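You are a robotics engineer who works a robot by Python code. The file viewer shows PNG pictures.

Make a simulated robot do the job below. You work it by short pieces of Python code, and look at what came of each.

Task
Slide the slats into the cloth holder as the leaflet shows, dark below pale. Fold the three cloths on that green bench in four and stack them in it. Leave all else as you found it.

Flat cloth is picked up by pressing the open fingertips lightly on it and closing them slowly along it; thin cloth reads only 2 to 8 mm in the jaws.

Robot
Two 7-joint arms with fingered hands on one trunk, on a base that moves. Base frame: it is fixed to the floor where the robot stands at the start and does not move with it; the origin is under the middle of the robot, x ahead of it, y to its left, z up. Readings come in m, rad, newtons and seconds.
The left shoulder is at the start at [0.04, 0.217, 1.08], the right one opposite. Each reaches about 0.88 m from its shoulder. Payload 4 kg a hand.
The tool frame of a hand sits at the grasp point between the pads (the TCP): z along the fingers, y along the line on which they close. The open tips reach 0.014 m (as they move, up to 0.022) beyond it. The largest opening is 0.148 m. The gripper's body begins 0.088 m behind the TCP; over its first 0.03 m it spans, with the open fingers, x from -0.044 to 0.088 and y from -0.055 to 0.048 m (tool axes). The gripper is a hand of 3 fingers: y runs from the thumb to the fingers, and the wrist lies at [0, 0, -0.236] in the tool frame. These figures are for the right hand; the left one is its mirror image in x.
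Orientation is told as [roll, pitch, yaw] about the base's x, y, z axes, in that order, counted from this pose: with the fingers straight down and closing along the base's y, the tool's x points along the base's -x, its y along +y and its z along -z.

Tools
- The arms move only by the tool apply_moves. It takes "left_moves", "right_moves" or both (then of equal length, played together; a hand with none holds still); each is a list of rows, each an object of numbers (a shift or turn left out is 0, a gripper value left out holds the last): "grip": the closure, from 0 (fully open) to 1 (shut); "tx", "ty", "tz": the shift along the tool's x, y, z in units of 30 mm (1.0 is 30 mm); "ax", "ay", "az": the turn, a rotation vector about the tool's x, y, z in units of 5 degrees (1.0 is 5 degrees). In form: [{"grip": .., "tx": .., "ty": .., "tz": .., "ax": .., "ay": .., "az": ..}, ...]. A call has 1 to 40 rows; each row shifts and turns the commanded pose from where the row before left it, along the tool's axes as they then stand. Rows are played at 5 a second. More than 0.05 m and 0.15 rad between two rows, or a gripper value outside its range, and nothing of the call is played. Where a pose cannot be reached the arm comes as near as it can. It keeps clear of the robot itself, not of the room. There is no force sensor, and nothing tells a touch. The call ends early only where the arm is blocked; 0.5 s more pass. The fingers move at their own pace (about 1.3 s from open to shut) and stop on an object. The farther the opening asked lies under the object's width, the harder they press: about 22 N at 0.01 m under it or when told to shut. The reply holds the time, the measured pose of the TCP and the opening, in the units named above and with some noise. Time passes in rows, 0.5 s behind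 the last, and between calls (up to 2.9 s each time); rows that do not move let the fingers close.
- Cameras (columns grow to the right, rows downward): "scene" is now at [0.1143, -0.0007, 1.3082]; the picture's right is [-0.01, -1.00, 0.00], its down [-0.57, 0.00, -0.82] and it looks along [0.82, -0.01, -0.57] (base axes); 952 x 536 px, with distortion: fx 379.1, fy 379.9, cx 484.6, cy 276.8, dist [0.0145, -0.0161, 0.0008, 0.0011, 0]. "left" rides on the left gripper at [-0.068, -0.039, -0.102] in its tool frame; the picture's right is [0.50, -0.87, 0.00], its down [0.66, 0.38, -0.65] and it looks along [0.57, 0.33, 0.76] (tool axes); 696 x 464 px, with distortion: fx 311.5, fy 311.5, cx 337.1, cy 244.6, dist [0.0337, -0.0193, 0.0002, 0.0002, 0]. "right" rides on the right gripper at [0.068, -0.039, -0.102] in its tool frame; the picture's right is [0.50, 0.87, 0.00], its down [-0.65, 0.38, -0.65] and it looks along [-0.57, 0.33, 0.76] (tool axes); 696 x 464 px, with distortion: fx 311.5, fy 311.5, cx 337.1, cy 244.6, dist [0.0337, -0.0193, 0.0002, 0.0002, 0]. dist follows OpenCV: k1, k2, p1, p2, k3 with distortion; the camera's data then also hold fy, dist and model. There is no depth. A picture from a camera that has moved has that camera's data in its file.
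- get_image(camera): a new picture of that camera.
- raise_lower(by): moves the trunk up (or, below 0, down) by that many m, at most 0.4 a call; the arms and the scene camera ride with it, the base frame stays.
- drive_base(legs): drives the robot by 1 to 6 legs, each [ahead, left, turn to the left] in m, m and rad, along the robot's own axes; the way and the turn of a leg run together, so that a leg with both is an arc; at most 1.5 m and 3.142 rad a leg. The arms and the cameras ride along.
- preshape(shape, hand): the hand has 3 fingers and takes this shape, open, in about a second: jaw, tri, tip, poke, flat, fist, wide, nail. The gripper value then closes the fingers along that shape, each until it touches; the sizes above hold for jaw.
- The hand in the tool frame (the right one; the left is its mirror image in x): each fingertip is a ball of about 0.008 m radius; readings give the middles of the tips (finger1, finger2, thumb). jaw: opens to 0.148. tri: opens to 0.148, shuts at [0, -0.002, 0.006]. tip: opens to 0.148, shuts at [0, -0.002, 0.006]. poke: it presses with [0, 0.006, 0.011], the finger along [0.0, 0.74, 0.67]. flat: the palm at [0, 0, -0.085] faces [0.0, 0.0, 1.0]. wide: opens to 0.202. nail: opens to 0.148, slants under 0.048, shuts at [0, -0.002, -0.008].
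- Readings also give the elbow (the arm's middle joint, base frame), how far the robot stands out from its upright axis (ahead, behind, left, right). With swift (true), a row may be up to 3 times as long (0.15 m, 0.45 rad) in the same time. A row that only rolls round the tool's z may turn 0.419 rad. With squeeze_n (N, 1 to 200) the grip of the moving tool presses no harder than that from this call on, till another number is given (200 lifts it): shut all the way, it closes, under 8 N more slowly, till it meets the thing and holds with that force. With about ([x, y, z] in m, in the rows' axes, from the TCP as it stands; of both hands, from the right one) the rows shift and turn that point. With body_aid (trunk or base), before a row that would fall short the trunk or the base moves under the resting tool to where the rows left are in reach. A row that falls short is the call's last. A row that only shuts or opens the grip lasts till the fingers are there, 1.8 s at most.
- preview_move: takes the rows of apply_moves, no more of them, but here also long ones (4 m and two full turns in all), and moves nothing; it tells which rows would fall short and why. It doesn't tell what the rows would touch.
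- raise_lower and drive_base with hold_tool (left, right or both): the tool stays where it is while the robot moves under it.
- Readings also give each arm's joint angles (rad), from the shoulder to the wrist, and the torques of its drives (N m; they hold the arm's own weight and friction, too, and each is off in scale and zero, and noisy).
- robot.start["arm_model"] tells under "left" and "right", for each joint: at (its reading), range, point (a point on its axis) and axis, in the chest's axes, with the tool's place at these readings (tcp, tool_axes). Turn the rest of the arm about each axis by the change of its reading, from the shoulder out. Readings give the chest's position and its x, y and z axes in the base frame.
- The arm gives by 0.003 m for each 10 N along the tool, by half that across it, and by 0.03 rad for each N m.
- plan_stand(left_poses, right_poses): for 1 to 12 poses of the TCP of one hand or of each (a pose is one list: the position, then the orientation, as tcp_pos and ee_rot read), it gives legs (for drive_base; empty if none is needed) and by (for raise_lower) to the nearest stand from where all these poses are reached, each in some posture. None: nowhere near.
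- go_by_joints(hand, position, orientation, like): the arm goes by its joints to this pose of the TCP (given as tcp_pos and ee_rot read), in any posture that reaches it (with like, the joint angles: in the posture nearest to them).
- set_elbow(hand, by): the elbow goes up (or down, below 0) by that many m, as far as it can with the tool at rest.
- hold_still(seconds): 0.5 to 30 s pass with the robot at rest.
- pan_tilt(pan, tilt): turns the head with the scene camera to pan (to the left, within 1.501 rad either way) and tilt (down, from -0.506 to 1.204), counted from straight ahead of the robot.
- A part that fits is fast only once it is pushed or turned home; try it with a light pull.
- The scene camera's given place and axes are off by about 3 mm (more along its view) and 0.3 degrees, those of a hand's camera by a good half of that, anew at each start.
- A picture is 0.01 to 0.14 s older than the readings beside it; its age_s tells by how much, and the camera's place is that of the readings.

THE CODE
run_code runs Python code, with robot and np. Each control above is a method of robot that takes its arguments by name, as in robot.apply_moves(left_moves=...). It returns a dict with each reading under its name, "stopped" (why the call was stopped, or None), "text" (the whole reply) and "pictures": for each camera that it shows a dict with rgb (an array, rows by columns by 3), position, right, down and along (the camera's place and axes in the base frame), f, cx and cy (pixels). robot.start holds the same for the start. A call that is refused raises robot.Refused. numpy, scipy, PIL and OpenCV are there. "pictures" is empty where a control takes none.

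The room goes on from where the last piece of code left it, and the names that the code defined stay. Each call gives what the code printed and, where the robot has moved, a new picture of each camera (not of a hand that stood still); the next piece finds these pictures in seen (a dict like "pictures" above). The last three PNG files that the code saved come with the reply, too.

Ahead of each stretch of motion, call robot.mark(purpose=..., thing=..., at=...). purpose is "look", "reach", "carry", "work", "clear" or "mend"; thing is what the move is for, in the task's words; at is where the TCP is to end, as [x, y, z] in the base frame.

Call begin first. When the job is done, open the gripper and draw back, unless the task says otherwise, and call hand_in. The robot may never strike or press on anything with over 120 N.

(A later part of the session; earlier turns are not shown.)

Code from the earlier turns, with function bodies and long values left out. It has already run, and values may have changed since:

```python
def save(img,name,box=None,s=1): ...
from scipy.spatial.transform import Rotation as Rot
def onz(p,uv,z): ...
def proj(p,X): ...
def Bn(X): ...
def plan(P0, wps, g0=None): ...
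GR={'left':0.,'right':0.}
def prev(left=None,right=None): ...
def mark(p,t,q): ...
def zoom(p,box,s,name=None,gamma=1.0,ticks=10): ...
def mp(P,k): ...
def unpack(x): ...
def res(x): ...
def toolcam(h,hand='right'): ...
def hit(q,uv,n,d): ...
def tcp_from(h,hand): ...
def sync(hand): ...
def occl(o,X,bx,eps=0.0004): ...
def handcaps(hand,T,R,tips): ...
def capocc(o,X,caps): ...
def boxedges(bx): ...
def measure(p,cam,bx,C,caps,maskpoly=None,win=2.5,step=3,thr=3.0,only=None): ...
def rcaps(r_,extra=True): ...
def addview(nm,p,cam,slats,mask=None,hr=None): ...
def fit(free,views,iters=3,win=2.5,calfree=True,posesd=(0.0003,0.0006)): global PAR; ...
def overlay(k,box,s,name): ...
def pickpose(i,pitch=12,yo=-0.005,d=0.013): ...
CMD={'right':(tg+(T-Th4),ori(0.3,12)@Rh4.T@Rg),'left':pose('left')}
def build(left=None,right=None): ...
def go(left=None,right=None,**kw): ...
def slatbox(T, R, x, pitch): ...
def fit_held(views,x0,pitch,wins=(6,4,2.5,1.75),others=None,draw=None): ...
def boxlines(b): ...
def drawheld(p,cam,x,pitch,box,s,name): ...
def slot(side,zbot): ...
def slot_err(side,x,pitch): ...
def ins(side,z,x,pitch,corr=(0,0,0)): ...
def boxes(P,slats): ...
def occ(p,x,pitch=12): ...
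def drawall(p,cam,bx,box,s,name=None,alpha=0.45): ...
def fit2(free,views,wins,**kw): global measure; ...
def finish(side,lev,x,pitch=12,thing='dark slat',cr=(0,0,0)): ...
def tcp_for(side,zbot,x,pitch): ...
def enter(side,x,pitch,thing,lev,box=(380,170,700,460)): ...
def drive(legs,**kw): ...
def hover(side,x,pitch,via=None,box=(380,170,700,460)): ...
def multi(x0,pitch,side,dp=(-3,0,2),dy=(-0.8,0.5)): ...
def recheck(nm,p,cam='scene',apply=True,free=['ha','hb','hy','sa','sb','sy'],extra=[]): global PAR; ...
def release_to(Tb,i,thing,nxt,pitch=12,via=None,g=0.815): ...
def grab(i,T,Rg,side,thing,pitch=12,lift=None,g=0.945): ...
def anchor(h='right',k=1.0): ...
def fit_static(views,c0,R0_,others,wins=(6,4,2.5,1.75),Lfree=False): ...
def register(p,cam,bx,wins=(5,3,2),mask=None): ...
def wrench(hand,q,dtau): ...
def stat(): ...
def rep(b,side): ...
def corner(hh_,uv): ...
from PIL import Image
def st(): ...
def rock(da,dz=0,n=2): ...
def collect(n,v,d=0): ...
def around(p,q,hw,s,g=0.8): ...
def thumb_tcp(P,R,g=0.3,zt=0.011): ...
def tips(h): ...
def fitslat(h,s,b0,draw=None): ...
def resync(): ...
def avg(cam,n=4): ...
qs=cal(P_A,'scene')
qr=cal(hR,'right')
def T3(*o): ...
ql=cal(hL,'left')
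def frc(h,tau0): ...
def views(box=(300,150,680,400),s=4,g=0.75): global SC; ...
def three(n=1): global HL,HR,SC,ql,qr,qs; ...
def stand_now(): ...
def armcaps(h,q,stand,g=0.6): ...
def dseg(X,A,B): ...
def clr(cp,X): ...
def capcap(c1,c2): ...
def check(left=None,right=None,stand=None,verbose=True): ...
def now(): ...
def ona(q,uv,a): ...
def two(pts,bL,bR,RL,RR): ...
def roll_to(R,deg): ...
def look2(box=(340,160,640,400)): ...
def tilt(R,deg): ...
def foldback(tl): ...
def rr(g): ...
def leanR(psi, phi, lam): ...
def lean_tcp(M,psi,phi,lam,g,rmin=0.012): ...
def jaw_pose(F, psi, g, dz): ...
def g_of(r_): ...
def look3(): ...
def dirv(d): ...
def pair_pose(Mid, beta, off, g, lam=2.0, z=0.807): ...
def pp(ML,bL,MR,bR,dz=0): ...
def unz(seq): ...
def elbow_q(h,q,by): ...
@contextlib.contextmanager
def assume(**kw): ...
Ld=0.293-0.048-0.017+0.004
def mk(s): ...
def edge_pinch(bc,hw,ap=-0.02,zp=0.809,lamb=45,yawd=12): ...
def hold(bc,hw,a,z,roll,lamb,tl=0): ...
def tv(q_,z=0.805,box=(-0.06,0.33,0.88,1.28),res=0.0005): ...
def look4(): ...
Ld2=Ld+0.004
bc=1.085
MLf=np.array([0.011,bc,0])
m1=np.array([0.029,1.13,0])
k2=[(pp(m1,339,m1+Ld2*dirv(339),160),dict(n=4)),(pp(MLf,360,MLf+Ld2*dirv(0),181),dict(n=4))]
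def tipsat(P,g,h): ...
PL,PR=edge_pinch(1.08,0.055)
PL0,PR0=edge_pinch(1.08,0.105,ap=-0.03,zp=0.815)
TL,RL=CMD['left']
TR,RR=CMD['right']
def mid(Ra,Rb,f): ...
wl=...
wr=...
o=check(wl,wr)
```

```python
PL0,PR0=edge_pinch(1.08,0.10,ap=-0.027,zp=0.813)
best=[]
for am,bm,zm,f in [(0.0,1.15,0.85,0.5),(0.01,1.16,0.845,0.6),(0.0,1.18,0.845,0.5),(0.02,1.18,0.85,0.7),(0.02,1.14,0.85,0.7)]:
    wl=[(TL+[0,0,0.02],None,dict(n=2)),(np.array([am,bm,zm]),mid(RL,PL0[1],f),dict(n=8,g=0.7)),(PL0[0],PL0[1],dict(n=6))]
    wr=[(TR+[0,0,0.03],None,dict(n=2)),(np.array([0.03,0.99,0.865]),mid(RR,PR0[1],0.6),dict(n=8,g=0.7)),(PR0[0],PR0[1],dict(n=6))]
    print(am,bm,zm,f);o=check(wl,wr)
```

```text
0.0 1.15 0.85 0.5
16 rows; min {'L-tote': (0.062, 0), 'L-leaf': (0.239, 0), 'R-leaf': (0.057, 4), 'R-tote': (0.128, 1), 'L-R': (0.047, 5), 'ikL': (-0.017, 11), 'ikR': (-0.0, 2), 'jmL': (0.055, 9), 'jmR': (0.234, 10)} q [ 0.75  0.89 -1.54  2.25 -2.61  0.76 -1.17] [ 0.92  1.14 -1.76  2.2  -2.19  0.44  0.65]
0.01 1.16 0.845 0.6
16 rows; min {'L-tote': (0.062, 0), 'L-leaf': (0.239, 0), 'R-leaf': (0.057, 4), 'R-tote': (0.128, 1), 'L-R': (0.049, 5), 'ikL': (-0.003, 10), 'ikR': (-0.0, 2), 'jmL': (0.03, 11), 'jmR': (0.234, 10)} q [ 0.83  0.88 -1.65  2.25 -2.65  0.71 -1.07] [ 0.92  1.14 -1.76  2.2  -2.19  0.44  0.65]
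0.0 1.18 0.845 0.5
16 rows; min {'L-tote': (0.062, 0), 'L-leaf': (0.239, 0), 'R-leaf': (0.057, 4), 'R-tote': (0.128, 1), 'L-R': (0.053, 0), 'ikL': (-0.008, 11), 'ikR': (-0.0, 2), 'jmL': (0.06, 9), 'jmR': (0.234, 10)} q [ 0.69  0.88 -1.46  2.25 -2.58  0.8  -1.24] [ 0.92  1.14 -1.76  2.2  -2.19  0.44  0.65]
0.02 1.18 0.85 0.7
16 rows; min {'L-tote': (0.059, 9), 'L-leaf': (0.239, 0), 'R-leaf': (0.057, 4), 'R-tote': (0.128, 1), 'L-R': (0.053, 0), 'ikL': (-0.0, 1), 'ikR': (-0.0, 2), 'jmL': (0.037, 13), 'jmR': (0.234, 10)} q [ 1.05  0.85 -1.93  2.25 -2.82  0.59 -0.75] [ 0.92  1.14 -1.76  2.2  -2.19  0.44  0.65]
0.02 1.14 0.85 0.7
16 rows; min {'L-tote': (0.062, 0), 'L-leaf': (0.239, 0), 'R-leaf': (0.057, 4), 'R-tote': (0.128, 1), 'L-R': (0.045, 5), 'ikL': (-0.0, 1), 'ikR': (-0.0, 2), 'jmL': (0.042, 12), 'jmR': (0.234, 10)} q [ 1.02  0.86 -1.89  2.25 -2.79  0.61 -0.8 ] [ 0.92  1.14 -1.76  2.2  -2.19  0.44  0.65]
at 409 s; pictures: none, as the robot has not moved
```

```python
def seq_fold(bc=1.08,hw=0.055):
    PL,PR=edge_pinch(bc,hw)
    S=[(PL,PR,dict(n=3))]
    for a,z,roll,lamb,tl,n in [(-0.02,0.90,45,45,0,6),(-0.02,0.98,90,40,0,6),(0.05,0.92,90,40,0,4),(0.09,0.83,90,40,0,4)]:
        l,r_=hold(bc,hw,a,z,roll,lamb,tl);S.append((l,r_,dict(n=n,g=1)))
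    return [(s[0][0],s[0][1],s[2]) for s in S],[(s[1][0],s[1][1],s[2]) for s in S]
st0=stand_now();C0=dict(CMD)
for dz in (0,0.03,0.06):
  for am,bm,zm,f in [(0.01,1.16,0.845,0.6),(0.0,1.17,0.85,0.7)]:
    CMD['left']=(TL+[0,0,dz],RL);CMD['right']=(TR+[0,0,dz],RR)
    wl=[(np.array([am,bm,zm]),mid(RL,PL0[1],f),dict(n=8,g=0.7)),(PL0[0],PL0[1],dict(n=6))]
    wr=[(np.array([0.03,0.99,0.865]),mid(RR,PR0[1],0.6),dict(n=8,g=0.7)),(PR0[0],PR0[1],dict(n=6))]
    a_,b_=seq_fold()
    print(dz,am);o=check(wl+a_,wr+b_,stand=(st0[0],st0[1],st0[2]+dz,st0[3]))
CMD.update(C0)
print(robot.start['arm_model']['left'])
```

```text
0 0.01
37 rows; min {'L-tote': (-0.019, 36), 'L-leaf': (0.249, 0), 'R-leaf': (0.039, 36), 'R-tote': (0.144, 0), 'L-R': (0.046, 16), 'ikL': (-0.003, 8), 'ikR': (-0.0, 1), 'jmL': (0.03, 9), 'jmR': (0.075, 28)} q [ 0.86  0.6  -1.26  1.81 -2.12  1.14 -0.34] [ 0.99  0.84 -1.45  1.83 -1.79  0.94  1.57]
0 0.0
37 rows; min {'L-tote': (-0.019, 36), 'L-leaf': (0.251, 0), 'R-leaf': (0.039, 36), 'R-tote': (0.144, 0), 'L-R': (0.046, 16), 'ikL': (-0.004, 6), 'ikR': (-0.0, 1), 'jmL': (0.031, 8), 'jmR': (0.075, 28)} q [ 1.    0.62 -1.47  1.81 -2.    0.96 -0.25] [ 0.99  0.84 -1.45  1.83 -1.79  0.94  1.57]
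0.03 0.01
37 rows; min {'L-tote': (-0.019, 36), 'L-leaf': (0.252, 0), 'R-leaf': (0.039, 36), 'R-tote': (0.144, 0), 'L-R': (0.046, 16), 'ikL': (-0.007, 8), 'ikR': (-0.0, 1), 'jmL': (0.045, 10), 'jmR': (0.104, 28)} q [ 0.75  0.56 -1.17  1.75 -2.17  1.17 -0.44] [ 0.93  0.81 -1.45  1.76 -1.78  0.91  1.51]
0.03 0.0
37 rows; min {'L-tote': (-0.019, 36), 'L-leaf': (0.253, 0), 'R-leaf': (0.039, 36), 'R-tote': (0.144, 0), 'L-R': (0.046, 16), 'ikL': (-0.012, 6), 'ikR': (-0.0, 1), 'jmL': (0.039, 4), 'jmR': (0.104, 28)} q [ 0.71  0.54 -1.12  1.75 -2.21  1.22 -0.47] [ 0.93  0.81 -1.45  1.76 -1.78  0.91  1.51]
0.06 0.01
37 rows; min {'L-tote': (-0.019, 36), 'L-leaf': (0.255, 0), 'R-leaf': (0.039, 36), 'R-tote': (0.144, 0), 'L-R': (0.046, 16), 'ikL': (-0.009, 8), 'ikR': (-0.0, 13), 'jmL': (0.032, 5), 'jmR': (0.143, 28)} q [ 0.67  0.52 -1.11  1.67 -2.2   1.18 -0.53] [ 0.88  0.78 -1.46  1.68 -1.76  0.87  1.45]
0.06 0.0
37 rows; min {'L-tote': (-0.019, 36), 'L-leaf': (0.257, 0), 'R-leaf': (0.039, 36), 'R-tote': (0.144, 0), 'L-R': (0.046, 16), 'ikL': (-0.023, 6), 'ikR': (-0.0, 13), 'jmL': (0.03, 4), 'jmR': (0.143, 28)} q [ 0.64  0.51 -1.07  1.67 -2.23  1.22 -0.56] [ 0.88  0.78 -1.46  1.68 -1.76  0.87  1.45]
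{'at': [1.88181, 0.67352, -1.62141, 1.66853, -2.02388, 2.08183, -1.27304], 'range': [[-1.15192, 2.96706], [-0.40143, 2.56563], [-2.56563, 2.56563], [0.03491, 2.51327], [-2.86234, 2.86234], [-2.86234, 2.86234], [-3.00197, 3.00197]], 'point': [[0.0351, 0.1465, 0.001], [0.0351, 0.2166, 0.001], [0.1165, 0.285, 0.0276], [0.3247, 0.421, 0.0939], [0.3961, 0.3629, 0.1124], [0.4967, 0.2046, 0.1352], [0.4971, 0.2046, 0.0802]], 'axis': [[0.0, -1.0, 0.0001], [-0.3104, 0.0001, 0.9506], [-0.743, -0.6237, -0.2426], [0.28, 0.0395, -0.9592], [-0.5325, 0.8378, -0.1209], [0.2495, 0.8281, 0.5021], [-0.008, 0.0002, 1.0]], 'slides': [False, False, False, False, False, False, False], 'tcp': [0.4985, 0.2046, -0.1005], 'tool_axes': [[-1.0, -0.0007, -0.008], [-0.0007, 1.0, -0.0002], [0.008, -0.0002, -1.0]]}
at 409 s; pictures: none, as the robot has not moved
```

```python
import io, contextlib
def pv(left=None,right=None):
    out,gE,n=build(left,right)
    r=robot.preview_move(**{k:v[:40] for k,v in out.items()})
    return r['text'].split('\n')[0][:230]
def seq_fold(bc=1.08,hw=0.055,yawd=12,l1=40,l2=25):
    PL,PR=edge_pinch(bc,hw,yawd=yawd)
    S=[(PL,PR,dict(n=3))]
    for a,z,roll,lamb,tl,n in [(-0.02,0.90,45,45,0,5),(-0.02,0.98,90,l1,0,6),(0.05,0.92,90,(l1+l2)/2,0,3),(0.09,0.83,90,l2,0,3)]:
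        l,r_=hold(bc,hw,a,z,roll,lamb,tl);S.append((l,r_,dict(n=n,g=1)))
    return [(s[0][0],s[0][1],s[2]) for s in S],[(s[1][0],s[1][1],s[2]) for s in S]
for yawd in (12,4):
  PL0,PR0=edge_pinch(1.08,0.10,ap=-0.027,zp=0.813,yawd=yawd)
  for am,bm,zm,f in [(0.02,1.16,0.85,0.7),(0.03,1.17,0.85,0.85),(0.0,1.14,0.85,0.8)]:
    wl=[(TL+[0,0,0.02],None,dict(n=2)),(np.array([am,bm,zm]),mid(RL,PL0[1],f),dict(n=10,g=0.7)),(PL0[0],PL0[1],dict(n=5))]
    wr=[(TR+[0,0,0.03],None,dict(n=2)),(np.array([0.03,0.99,0.865]),mid(RR,PR0[1],0.7),dict(n=10,g=0.7)),(PR0[0],PR0[1],dict(n=5))]
    a_,b_=seq_fold(yawd=yawd)
    print(yawd,am,bm,zm,f);o=check(wl+a_,wr+b_);print('   ',pv(wl+a_,wr+b_))
```

```text
12 0.02 1.16 0.85 0.7
37 rows; min {'L-tote': (0.028, 36), 'L-leaf': (0.239, 0), 'R-leaf': (0.055, 5), 'R-tote': (0.128, 1), 'L-R': (0.037, 36), 'ikL': (-0.0, 1), 'ikR': (-0.0, 0), 'jmL': (0.03, 19), 'jmR': (0.075, 30)} q [ 1.16  0.51 -1.61  1.84 -2.2   1.19 -0.05] [ 1.11  0.75 -1.53  1.9  -2.11  1.2   1.82]
    every row is in reach
12 0.03 1.17 0.85 0.85
37 rows; min {'L-tote': (0.028, 36), 'L-leaf': (0.239, 0), 'R-leaf': (0.055, 5), 'R-tote': (0.128, 1), 'L-R': (0.037, 36), 'ikL': (-0.0, 1), 'ikR': (-0.0, 0), 'jmL': (0.035, 19), 'jmR': (0.075, 30)} q [ 1.16  0.51 -1.6   1.84 -2.2   1.2  -0.06] [ 1.11  0.75 -1.53  1.9  -2.11  1.2   1.82]
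    every row is in reach
12 0.0 1.14 0.85 0.8
37 rows; min {'L-tote': (0.028, 36), 'L-leaf': (0.239, 0), 'R-leaf': (0.055, 5), 'R-tote': (0.128, 1), 'L-R': (0.037, 36), 'ikL': (-0.014, 9), 'ikR': (-0.0, 0), 'jmL': (0.04, 11), 'jmR': (0.075, 30)} q [ 1.13  0.51 -1.56  1.84 -2.23  1.24 -0.08] [ 1.11  0.75 -1.53  1.9  -2.11  1.2   1.82]
    left hand would fall short: row 10, 11 (row 10: joint 5 at its end (1 is at the shoulder); short by 0.002 m and 0.07 rad; another posture of the arm reaches the last pose; with body_aid the robot looks for a place from which the r
4 0.02 1.16 0.85 0.7
37 rows; min {'L-tote': (0.028, 36), 'L-leaf': (0.239, 0), 'R-leaf': (0.054, 5), 'R-tote': (0.128, 1), 'L-R': (0.037, 36), 'ikL': (-0.0, 1), 'ikR': (-0.0, 0), 'jmL': (0.089, 30), 'jmR': (0.075, 30)} q [ 1.18  0.51 -1.63  1.84 -2.19  1.18 -0.04] [ 1.1   0.75 -1.52  1.9  -2.12  1.22  1.81]
    every row is in reach
4 0.03 1.17 0.85 0.85
37 rows; min {'L-tote': (0.028, 36), 'L-leaf': (0.239, 0), 'R-leaf': (0.054, 5), 'R-tote': (0.128, 1), 'L-R': (0.037, 36), 'ikL': (-0.0, 1), 'ikR': (-0.0, 0), 'jmL': (0.089, 30), 'jmR': (0.075, 30)} q [ 1.16  0.51 -1.6   1.84 -2.2   1.2  -0.06] [ 1.1   0.75 -1.52  1.9  -2.12  1.22  1.81]
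    every row is in reach
4 0.0 1.14 0.85 0.8
37 rows; min {'L-tote': (0.028, 36), 'L-leaf': (0.239, 0), 'R-leaf': (0.054, 5), 'R-tote': (0.128, 1), 'L-R': (0.037, 36), 'ikL': (-0.0, 1), 'ikR': (-0.0, 0), 'jmL': (0.078, 8), 'jmR': (0.075, 30)} q [ 1.21  0.51 -1.68  1.84 -2.16  1.13 -0.01] [ 1.1   0.75 -1.52  1.9  -2.12  1.22  1.81]
    every row is in reach
at 409 s; pictures: scene
```

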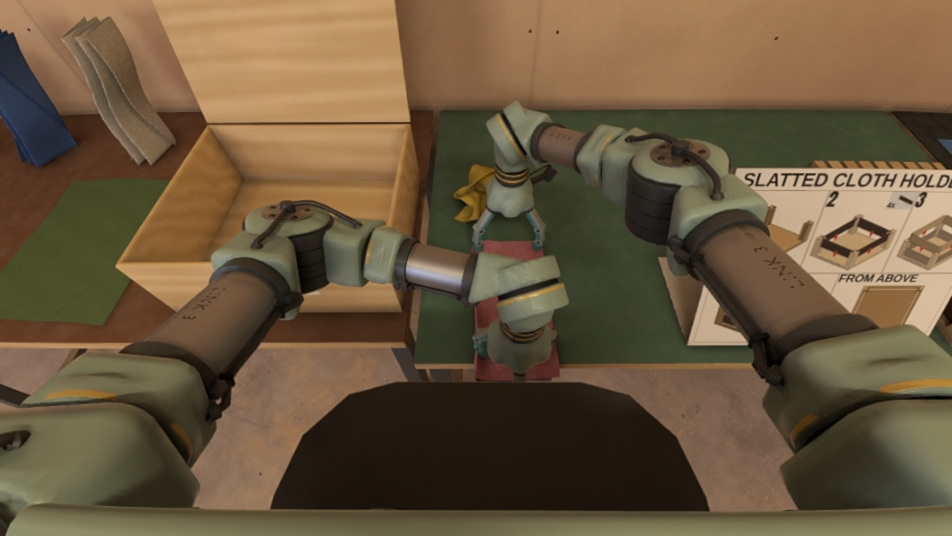

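```python
def tabclr(h,w):
    Ps,gs,_=plan(CMD[h],w,GR[h]);g=GR[h];o=[]
    for P,g_ in zip(Ps,gs):
        g=g if g_ is None else g_;t=tipsat(P,g,h)
        o.append(min(np.hypot(max(0,-x[0]),max(0,x[2]-0.801))-0.008 for x in t))
    return np.round(o,3)
PL0,PR0=edge_pinch(1.08,0.10,ap=-0.027,zp=0.813,yawd=5)
wl=[(TL+[0,0,0.02],None,dict(n=2)),(np.array([0.015,1.16,0.85]),mid(RL,PL0[1],0.7),dict(n=9,g=0.7)),(np.array([-0.022,1.178,0.833]),mid(RL,PL0[1],0.95),dict(n=3)),(PL0[0],PL0[1],dict(n=2))]
wr=[(TR+[0,0,0.03],None,dict(n=2)),(np.array([0.04,0.995,0.865]),mid(RR,PR0[1],0.65),dict(n=9,g=0.7)),(np.array([-0.022,0.982,0.835]),mid(RR,PR0[1],0.95),dict(n=3)),(PR0[0],PR0[1],dict(n=2))]
print(tabclr('left',wl),tabclr('right',wr));o=check(wl,wr);t=pv(wl,wr);print(t)
if 'every row' in t:
    mark('reach','pink cloth',PR0[0]);go(wl,wr);now()
    three(2);Image.fromarray(np.hstack([HL['rgb'],HR['rgb']])).save('b.png');zoom(SC,(430,300,620,410),6,'a.png',0.8)
```

```text
[0.008 0.018 0.019 0.021 0.023 0.026 0.028 0.027 0.022 0.02  0.02  0.014 0.014 0.018 0.019 0.01 ] [0.013 0.028 0.027 0.026 0.026 0.027 0.028 0.029 0.031 0.033 0.036 0.024 0.013 0.018 0.018 0.01 ]
16 rows; min {'L-tote': (0.062, 0), 'L-leaf': (0.239, 0), 'R-leaf': (0.055, 5), 'R-tote': (0.128, 1), 'L-R': (0.053, 0), 'ikL': (-0.0, 1), 'ikR': (-0.0, 0), 'jmL': (0.12, 7), 'jmR': (0.289, 12)} q [ 1.15  0.83 -2.01  2.19 -2.57  0.47 -0.95] [ 0.93  1.13 -1.72  2.14 -1.86  0.51  0.24]
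every row is in reach
left [-0.0283  1.1794  0.8116] [-26.78 -37.73 -45.46] gap 0.0453 q [ 1.14  0.84 -2.    2.2  -2.58  0.48 -0.95]
   err mm [-1.3 -0.6 -1.4] deg [-0.1   0.14  0.18]
right [-0.0276  0.9799  0.8148] [-26.7  -37.77 124.18] gap 0.0441 q [ 0.92  1.13 -1.7   2.16 -1.88  0.52  0.25]
   err mm [-0.6 -0.1  1.8] deg [ 0.06 -0.08 -0.13]
clear L-tote 0.083 R-leaf 0.066 L-R 0.141 elbows [-0.07  1.6   1.1 ] [-0.16  0.59  1.11]
at 414 s; pictures: scene, right, left, b.png, a.png
```

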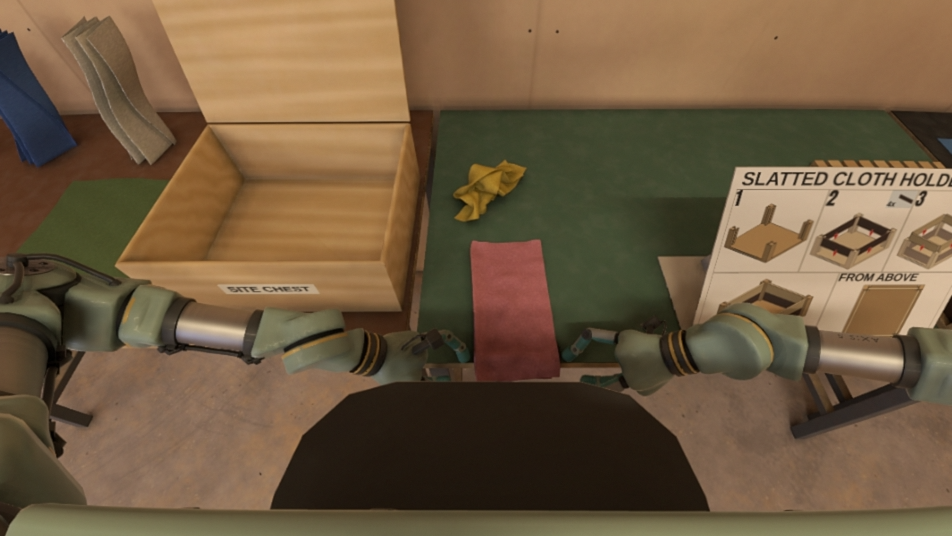

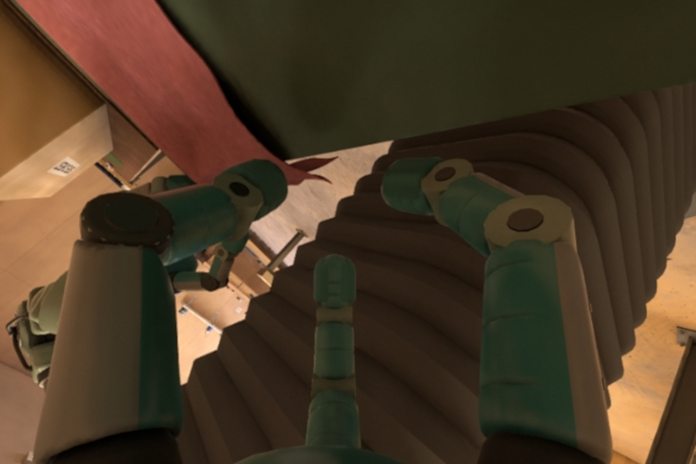

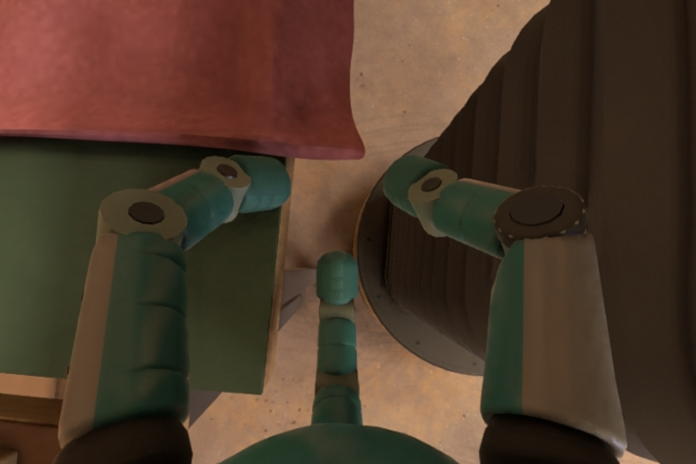

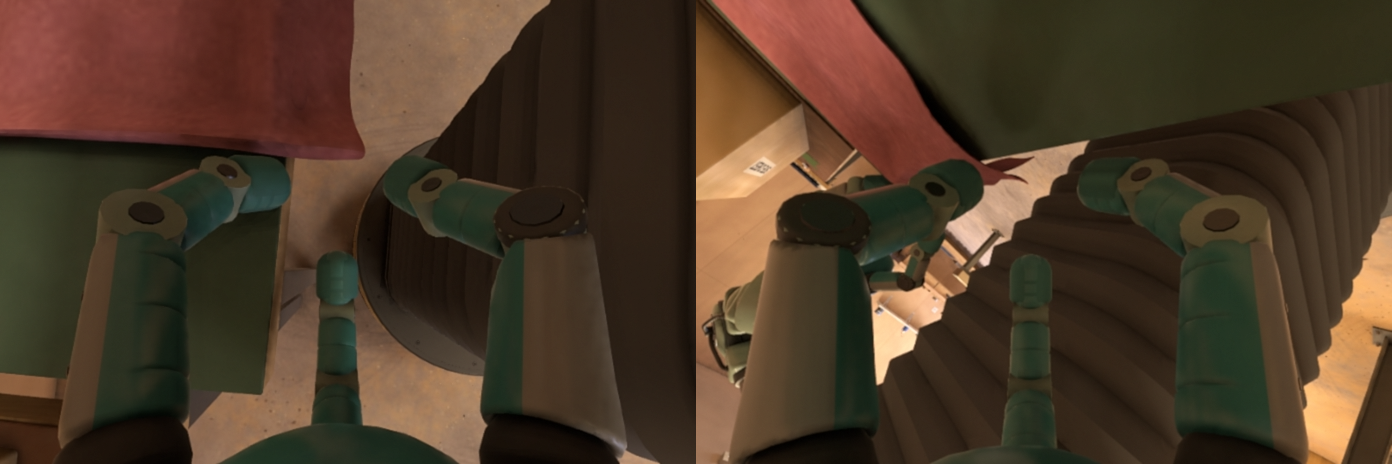

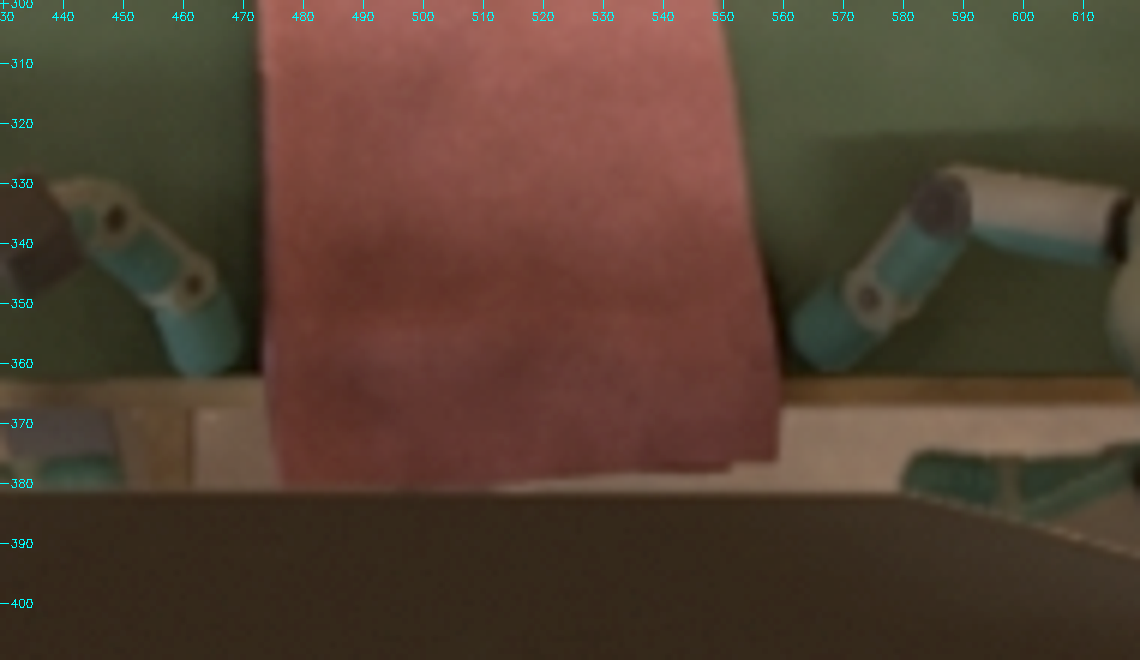

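```python
print('R upper',T3((qs,(559.3,376.3)),(qr,(337,157.5))),T3((qs,(559.3,376.3)),(qr,(332,182))))
print('R lower',T3((qs,(551.5,378)),(qr,(332,182))),T3((qs,(551.5,378)),(qr,(337,157.5))))
for z in (0.81,0.80,0.79,0.78): 
    X=onz(ql,np.array([365.,156]),z);print(z,Bn(X).round(4),proj(qs,X).round(1))
print('edge',Bn(onz(ql,np.array([296.,160]),0.801)).round(4),Bn(onz(qr,np.array([380.,141]),0.801)).round(4),Bn(onz(qs,np.array([600.,362]),0.801)).round(4))
print(tips('left').round(4),tips('right').round(4))
zoom(HR,(200,80,440,240),5,'a.png',0.7);zoom(HL,(200,80,440,240),5,'b.png',0.7)
```

```text
R upper (array([-0.0178,  1.0038,  0.7797]), [array([-0.5, -0.9]), array([2.8, 1.7])]) (array([-0.0231,  1.0051,  0.7899]), [array([0.1, 0.2]), array([-0.5, -0.3])])
R lower (array([-0.026 ,  1.0169,  0.7847]), [array([0.7, 1.2]), array([-3.5, -2.1])]) (array([-0.0203,  1.0157,  0.7735]), [array([0. , 0.1]), array([-0.2, -0.1])])
0.81 [-0.0373  1.1485  0.81  ] [474.5 380.5]
0.8 [-0.0379  1.1448  0.8   ] [476.9 382.9]
0.79 [-0.0385  1.141   0.79  ] [479.2 385.2]
0.78 [-0.0391  1.1373  0.78  ] [481.5 387.4]
edge [-0.0069  1.1498  0.801 ] [-0.0006  0.9445  0.801 ] [-0.0015  0.9355  0.801 ]
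[[-0.001   1.1669  0.8176]
 [-0.0298  1.1958  0.7855]
 [-0.0519  1.1622  0.8181]] [[-0.0283  0.9625  0.789 ]
 [-0.0522  0.9971  0.8214]
 [ 0.0001  0.9922  0.8213]]
at 414 s; pictures: a.png, b.png
```

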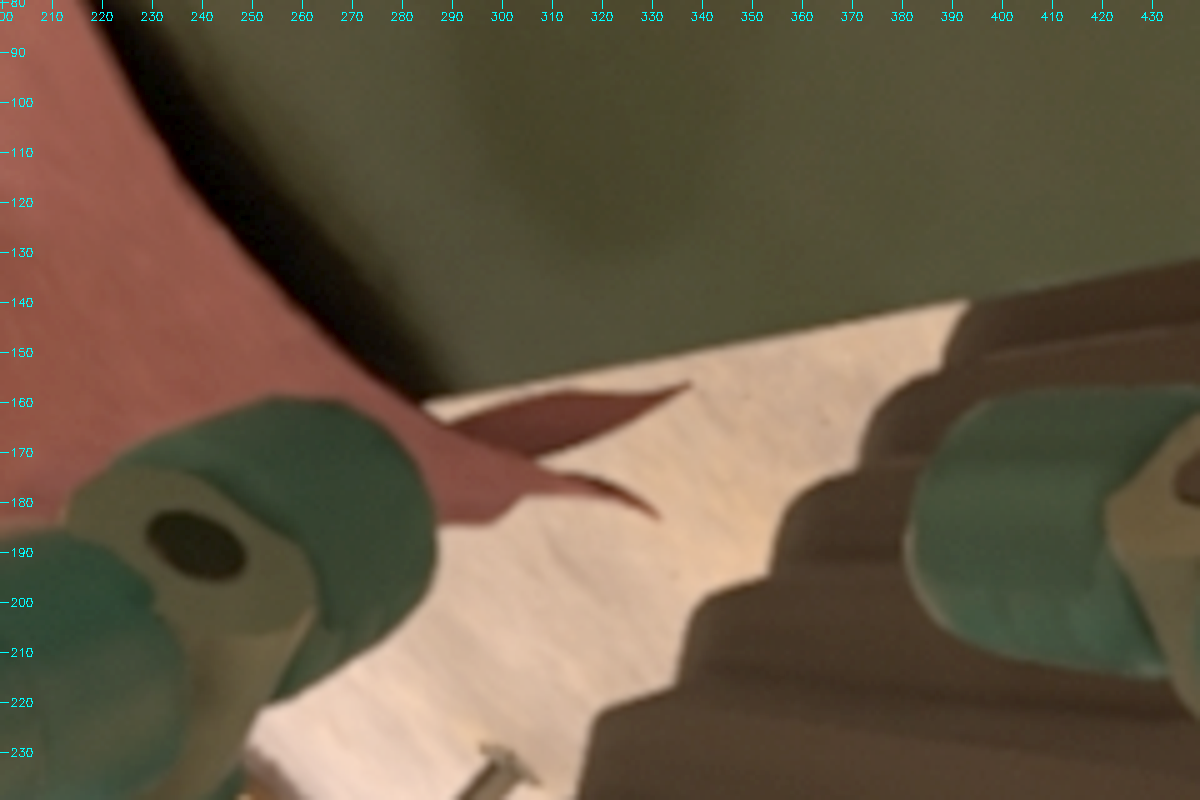

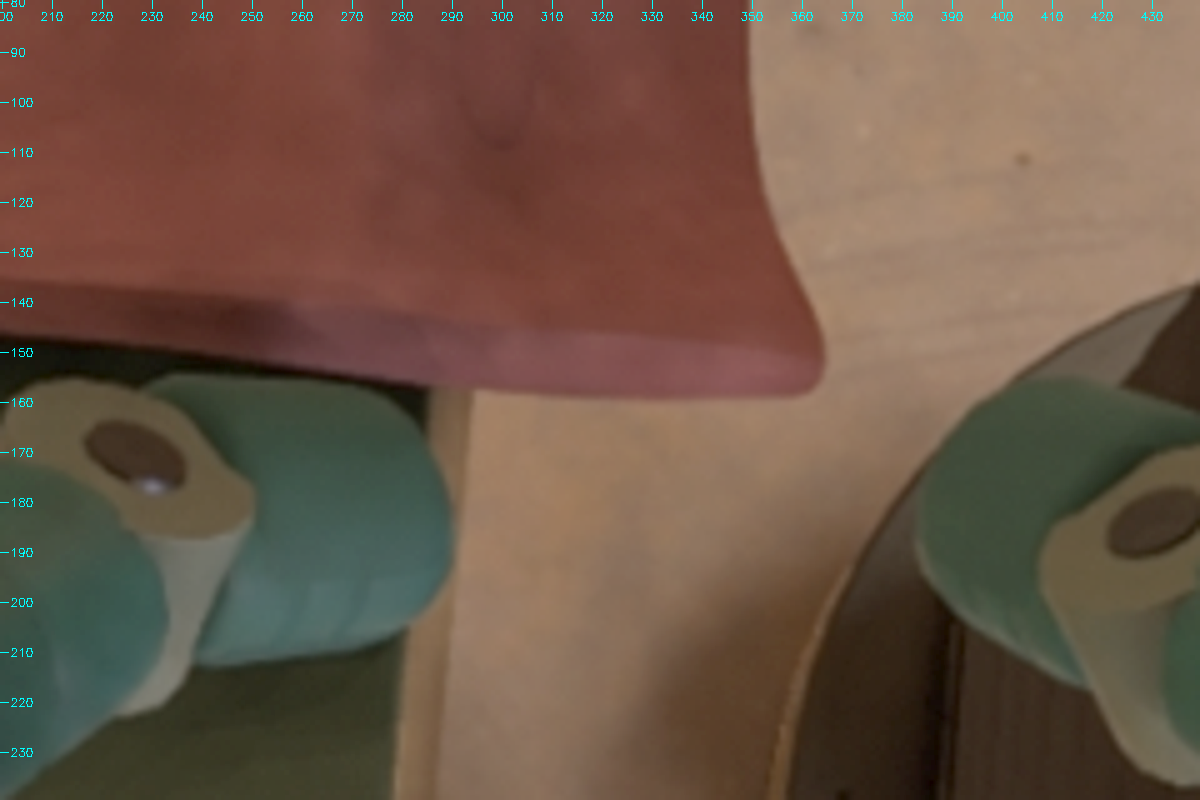

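```python
def scoop(Plow,R,g):
    r_=rr(g);return np.array(Plow)-R@np.array([r_*.866,r_*.5,.006])
RRs=leanR(120-7,270-7,50);RLs=leanR(-60+5,95,45)
wr=[(scoop([-0.022,0.972,0.760],RRs,0.42),RRs,dict(n=3,g=0.42)),(scoop([-0.0145,1.028,0.760],RRs,0.42),RRs,dict(n=4))]
wl=[(scoop([-0.024,1.185,0.784],RLs,0.56),RLs,dict(n=3,g=0.56)),(scoop([-0.016,1.136,0.784],RLs,0.56),RLs,dict(n=4))]
for w,g_,h in((wr,0.42,'right'),(wl,0.56,'left')): print(tipsat(w[-1][:2],g_,h).round(3))
o=check(wl,wr);t=pv(wl,wr);print(t)
if 'every row' in t:
    mark('reach','pink cloth',wr[-1][0]);go(wl,wr);now();print(tips('left').round(4),tips('right').round(4))
    three(2);zoom(SC,(430,300,620,410),6,'a.png',0.8)
```

```text
[[-0.014  1.028  0.76 ]
 [-0.052  1.082  0.819]
 [ 0.035  1.071  0.819]]
[[-0.016  1.136  0.784]
 [ 0.023  1.096  0.827]
 [-0.047  1.09   0.827]]
7 rows; min {'L-tote': (0.067, 6), 'L-leaf': (0.302, 6), 'R-leaf': (0.067, 0), 'R-tote': (0.21, 6), 'L-R': (-0.011, 6), 'ikL': (-0.0, 0), 'ikR': (-0.0, 0), 'jmL': (0.232, 6), 'jmR': (0.395, 0)} q [ 1.11  0.64 -1.91  2.14 -2.63  0.62 -0.88] [ 0.82  0.94 -1.62  2.09 -2.11  0.48  0.53]
every row is in reach
left [-0.0149  1.1109  0.8141] [-26.84 -37.68 -45.58] gap 0.0648 q [ 1.09  0.65 -1.88  2.15 -2.64  0.64 -0.89]
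   err mm [-1.  -0.8 -2.8] deg [-0.09  0.21  0.03]
right [-0.0117  1.0549  0.8032] [-30.49 -41.67 124.95] gap 0.084 q [ 0.82  0.95 -1.61  2.11 -2.12  0.49  0.53]
   err mm [-0.6 -1.   0.3] deg [-0.04  0.24  0.22]
clear L-tote 0.070 R-leaf 0.098 L-R -0.011 elbows [-0.04  1.54  1.07] [-0.13  0.63  1.06]
[[ 0.0216  1.0957  0.8242]
 [-0.0176  1.1355  0.7821]
 [-0.0476  1.0908  0.8255]] [[-0.0144  1.0269  0.7608]
 [-0.0516  1.0781  0.8164]
 [ 0.034   1.0698  0.8184]]
at 415 s; pictures: scene, right, left, a.png
```

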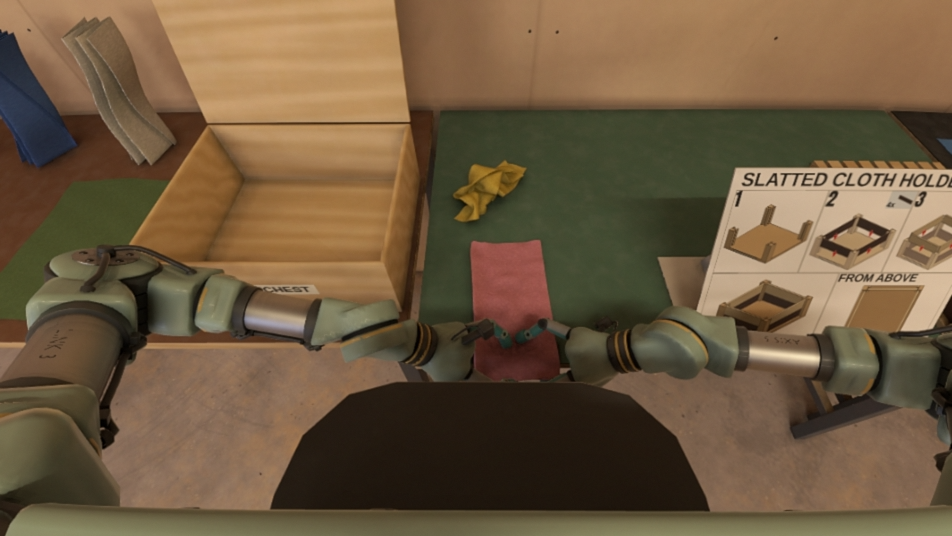

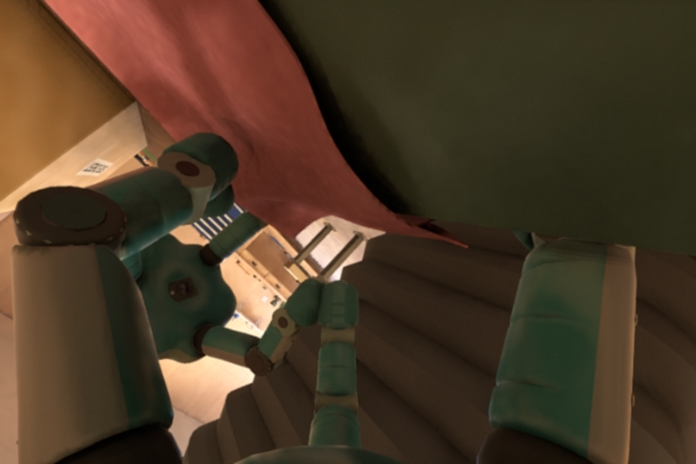

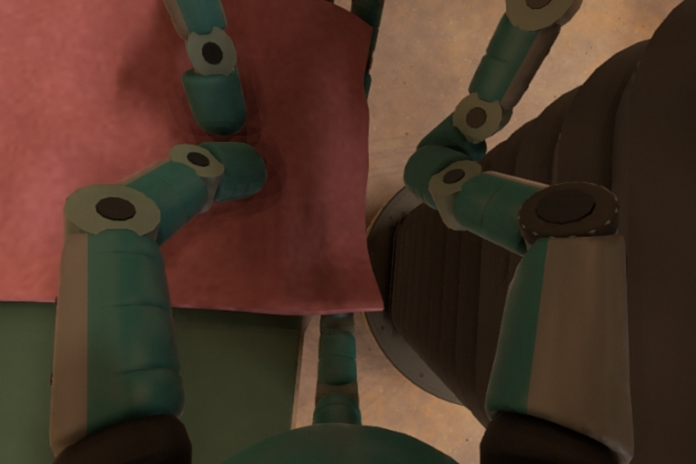

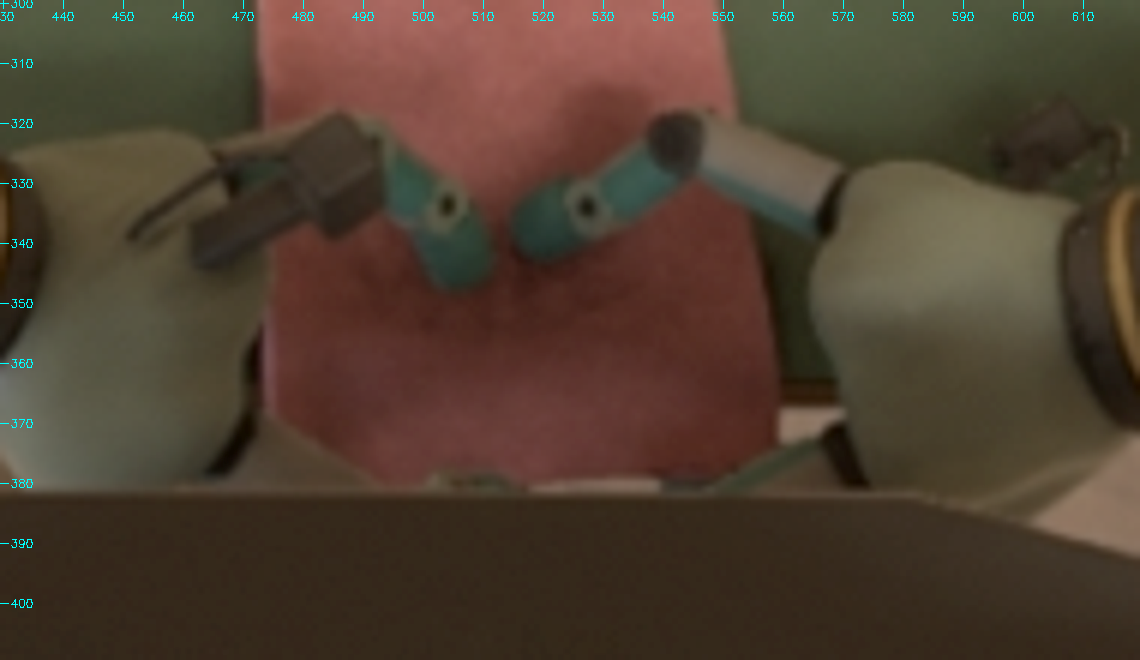

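```python
wr=[(scoop([-0.0140,1.029,0.795],RRs,0.86),RRs,dict(n=6,g=0.86)),(scoop([-0.0135,1.029,0.807],RRs,1),RRs,dict(n=2,g=1)),(None,None,dict(n=2))]
wl=[(scoop([-0.0145,1.135,0.800],RLs,0.86),RLs,dict(n=6,g=0.86)),(scoop([-0.014,1.135,0.807],RLs,1),RLs,dict(n=2,g=1)),(None,None,dict(n=2))]
o=check(wl,wr);print(o[:,4].round(3))
mark('reach','pink cloth',wr[1][0]);go(wl,wr);print(tips('left').round(4),tips('right').round(4))
three(2);zoom(SC,(430,300,620,410),6,'a.png',0.8)
```

```text
10 rows; min {'L-tote': (0.067, 5), 'L-leaf': (0.305, 0), 'R-leaf': (0.09, 7), 'R-tote': (0.216, 0), 'L-R': (-0.004, 0), 'ikL': (-0.0, 0), 'ikR': (-0.0, 0), 'jmL': (0.239, 0), 'jmR': (0.391, 7)} q [ 1.11  0.71 -1.92  2.15 -2.59  0.57 -0.92] [ 0.86  1.02 -1.65  2.12 -1.98  0.45  0.42]
[-0.004  0.004  0.013  0.023  0.032  0.042  0.053  0.064  0.064  0.064]
left [-0.014   1.1313  0.8151] [-26.83 -37.83 -45.43] gap 0.0004 q [ 1.1   0.71 -1.91  2.16 -2.6   0.59 -0.92]
   err mm [-0.1 -2.3 -1.8] deg [-0.2   0.1   0.18]
right [-0.0144  1.031   0.8171] [-30.8  -41.76 125.09] gap 0.0 q [ 0.86  1.02 -1.63  2.14 -2.    0.47  0.43]
   err mm [-1.   1.4  0.1] deg [0.17 0.11 0.15]
[[-0.007   1.1231  0.8133]
 [-0.0137  1.1324  0.8017]
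 [-0.0203  1.1226  0.8125]] [[-0.0149  1.0309  0.8039]
 [-0.0206  1.0407  0.8151]
 [-0.0066  1.039   0.8151]]
at 419 s; pictures: scene, right, left, a.png
```

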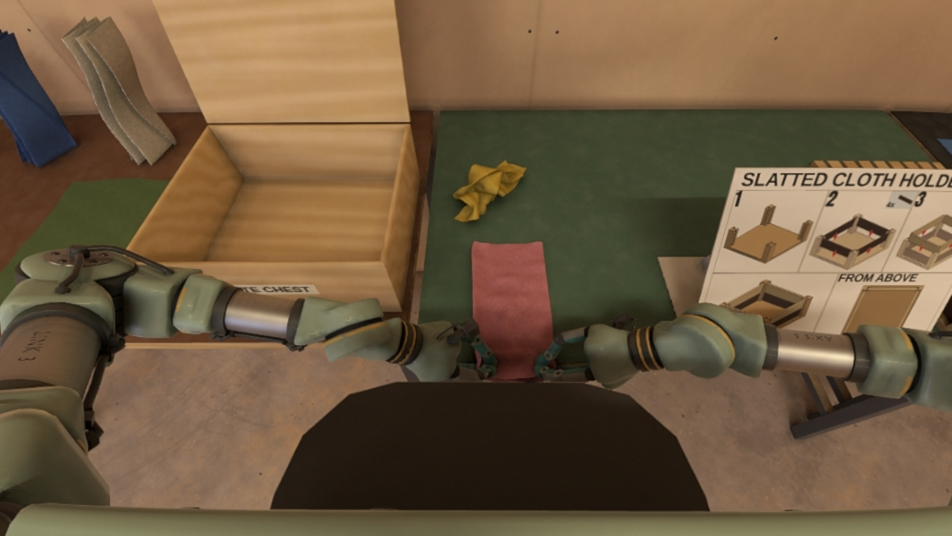

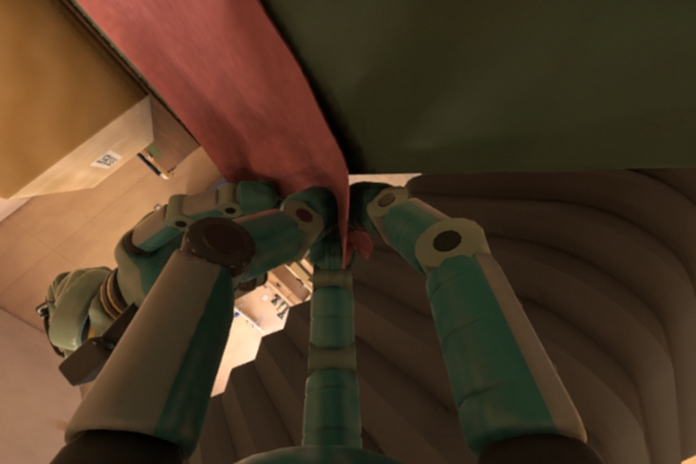

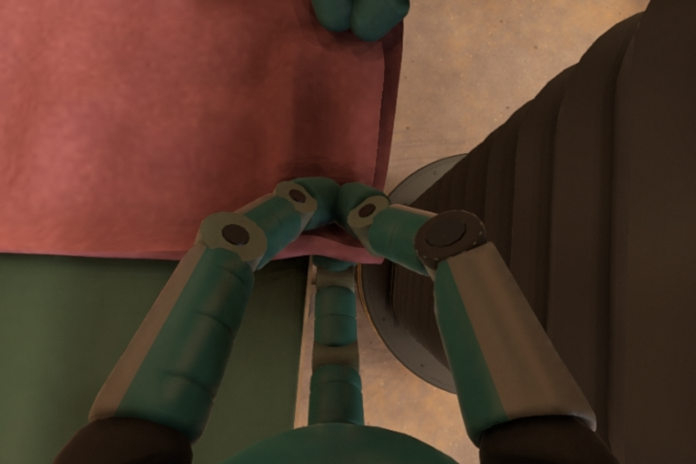

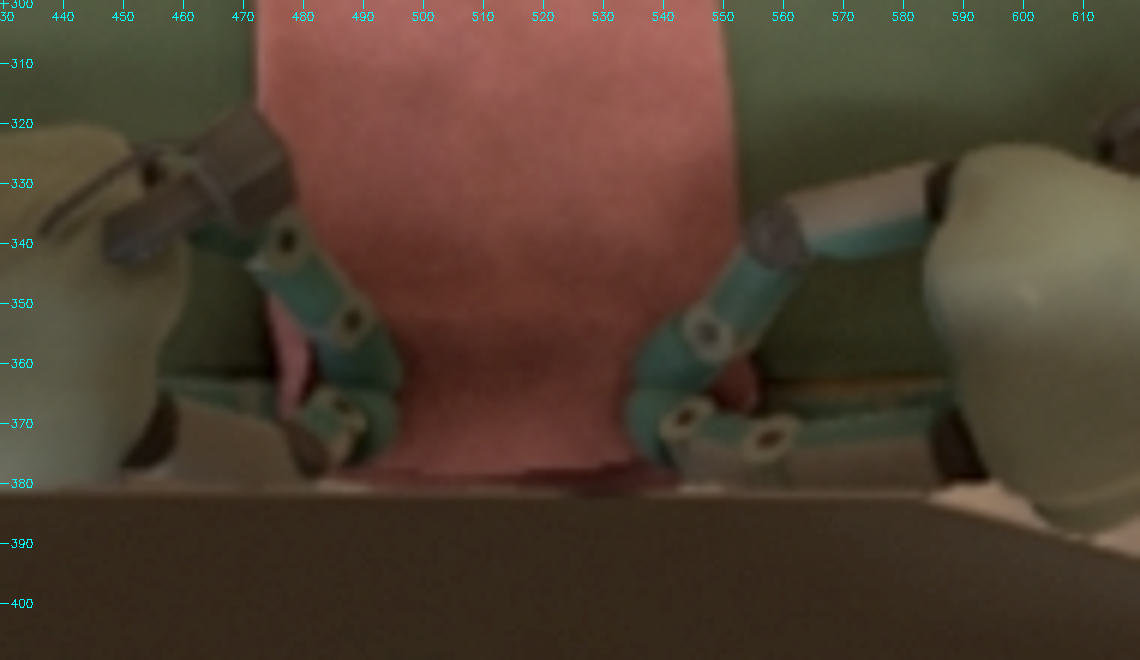

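```python
def holdw(pts,bc,hw):
    L_,R_=[],[]
    for a,z,roll,lamb,tl,o in pts:
        l,r_=hold(bc,hw,a,z,roll,lamb,tl);L_.append((l[0],l[1],dict(o)));R_.append((r_[0],r_[1],dict(o)))
    return L_,R_
wl,wr=holdw([(-0.016,0.85,15,45,0,dict(n=3)),(-0.02,0.91,55,42,0,dict(n=5)),(-0.02,0.965,90,40,0,dict(n=5))],1.081,0.0505)
o=check(wl,wr);t=pv(wl,wr);print(t)
if 'every row' in t and o[:,:5].min()>0.01:
    mark('work','pink cloth',wr[-1][0]);go(wl,wr);three(2);zoom(SC,(400,230,640,410),5,'a.png',0.8)
```

```text
13 rows; min {'L-tote': (0.065, 2), 'L-leaf': (0.335, 0), 'R-leaf': (0.095, 0), 'R-tote': (0.256, 10), 'L-R': (0.051, 8), 'ikL': (-0.0, 0), 'ikR': (-0.0, 0), 'jmL': (0.11, 12), 'jmR': (0.092, 12)} q [ 1.19  0.71 -1.44  2.4  -2.24  1.17  0.3 ] [ 1.08  1.02 -1.31  2.42 -1.99  1.14  2.04]
every row is in reach
left [-0.0209  1.1311  0.9632] [-36.04  18.94  23.83] gap 0.0004 q [ 1.21  0.71 -1.46  2.42 -2.24  1.16  0.32]
   err mm [-0.9 -0.4 -1.8] deg [-0.11  0.16 -0.02]
right [-0.0199  1.0317  0.9663] [ 36.18 -18.68  24.24] gap 0.0 q [ 1.11  1.03 -1.32  2.43 -1.98  1.13  2.05]
   err mm [0.1 1.2 1.3] deg [0.12 0.13 0.43]
at 422 s; pictures: scene, right, left, a.png
```

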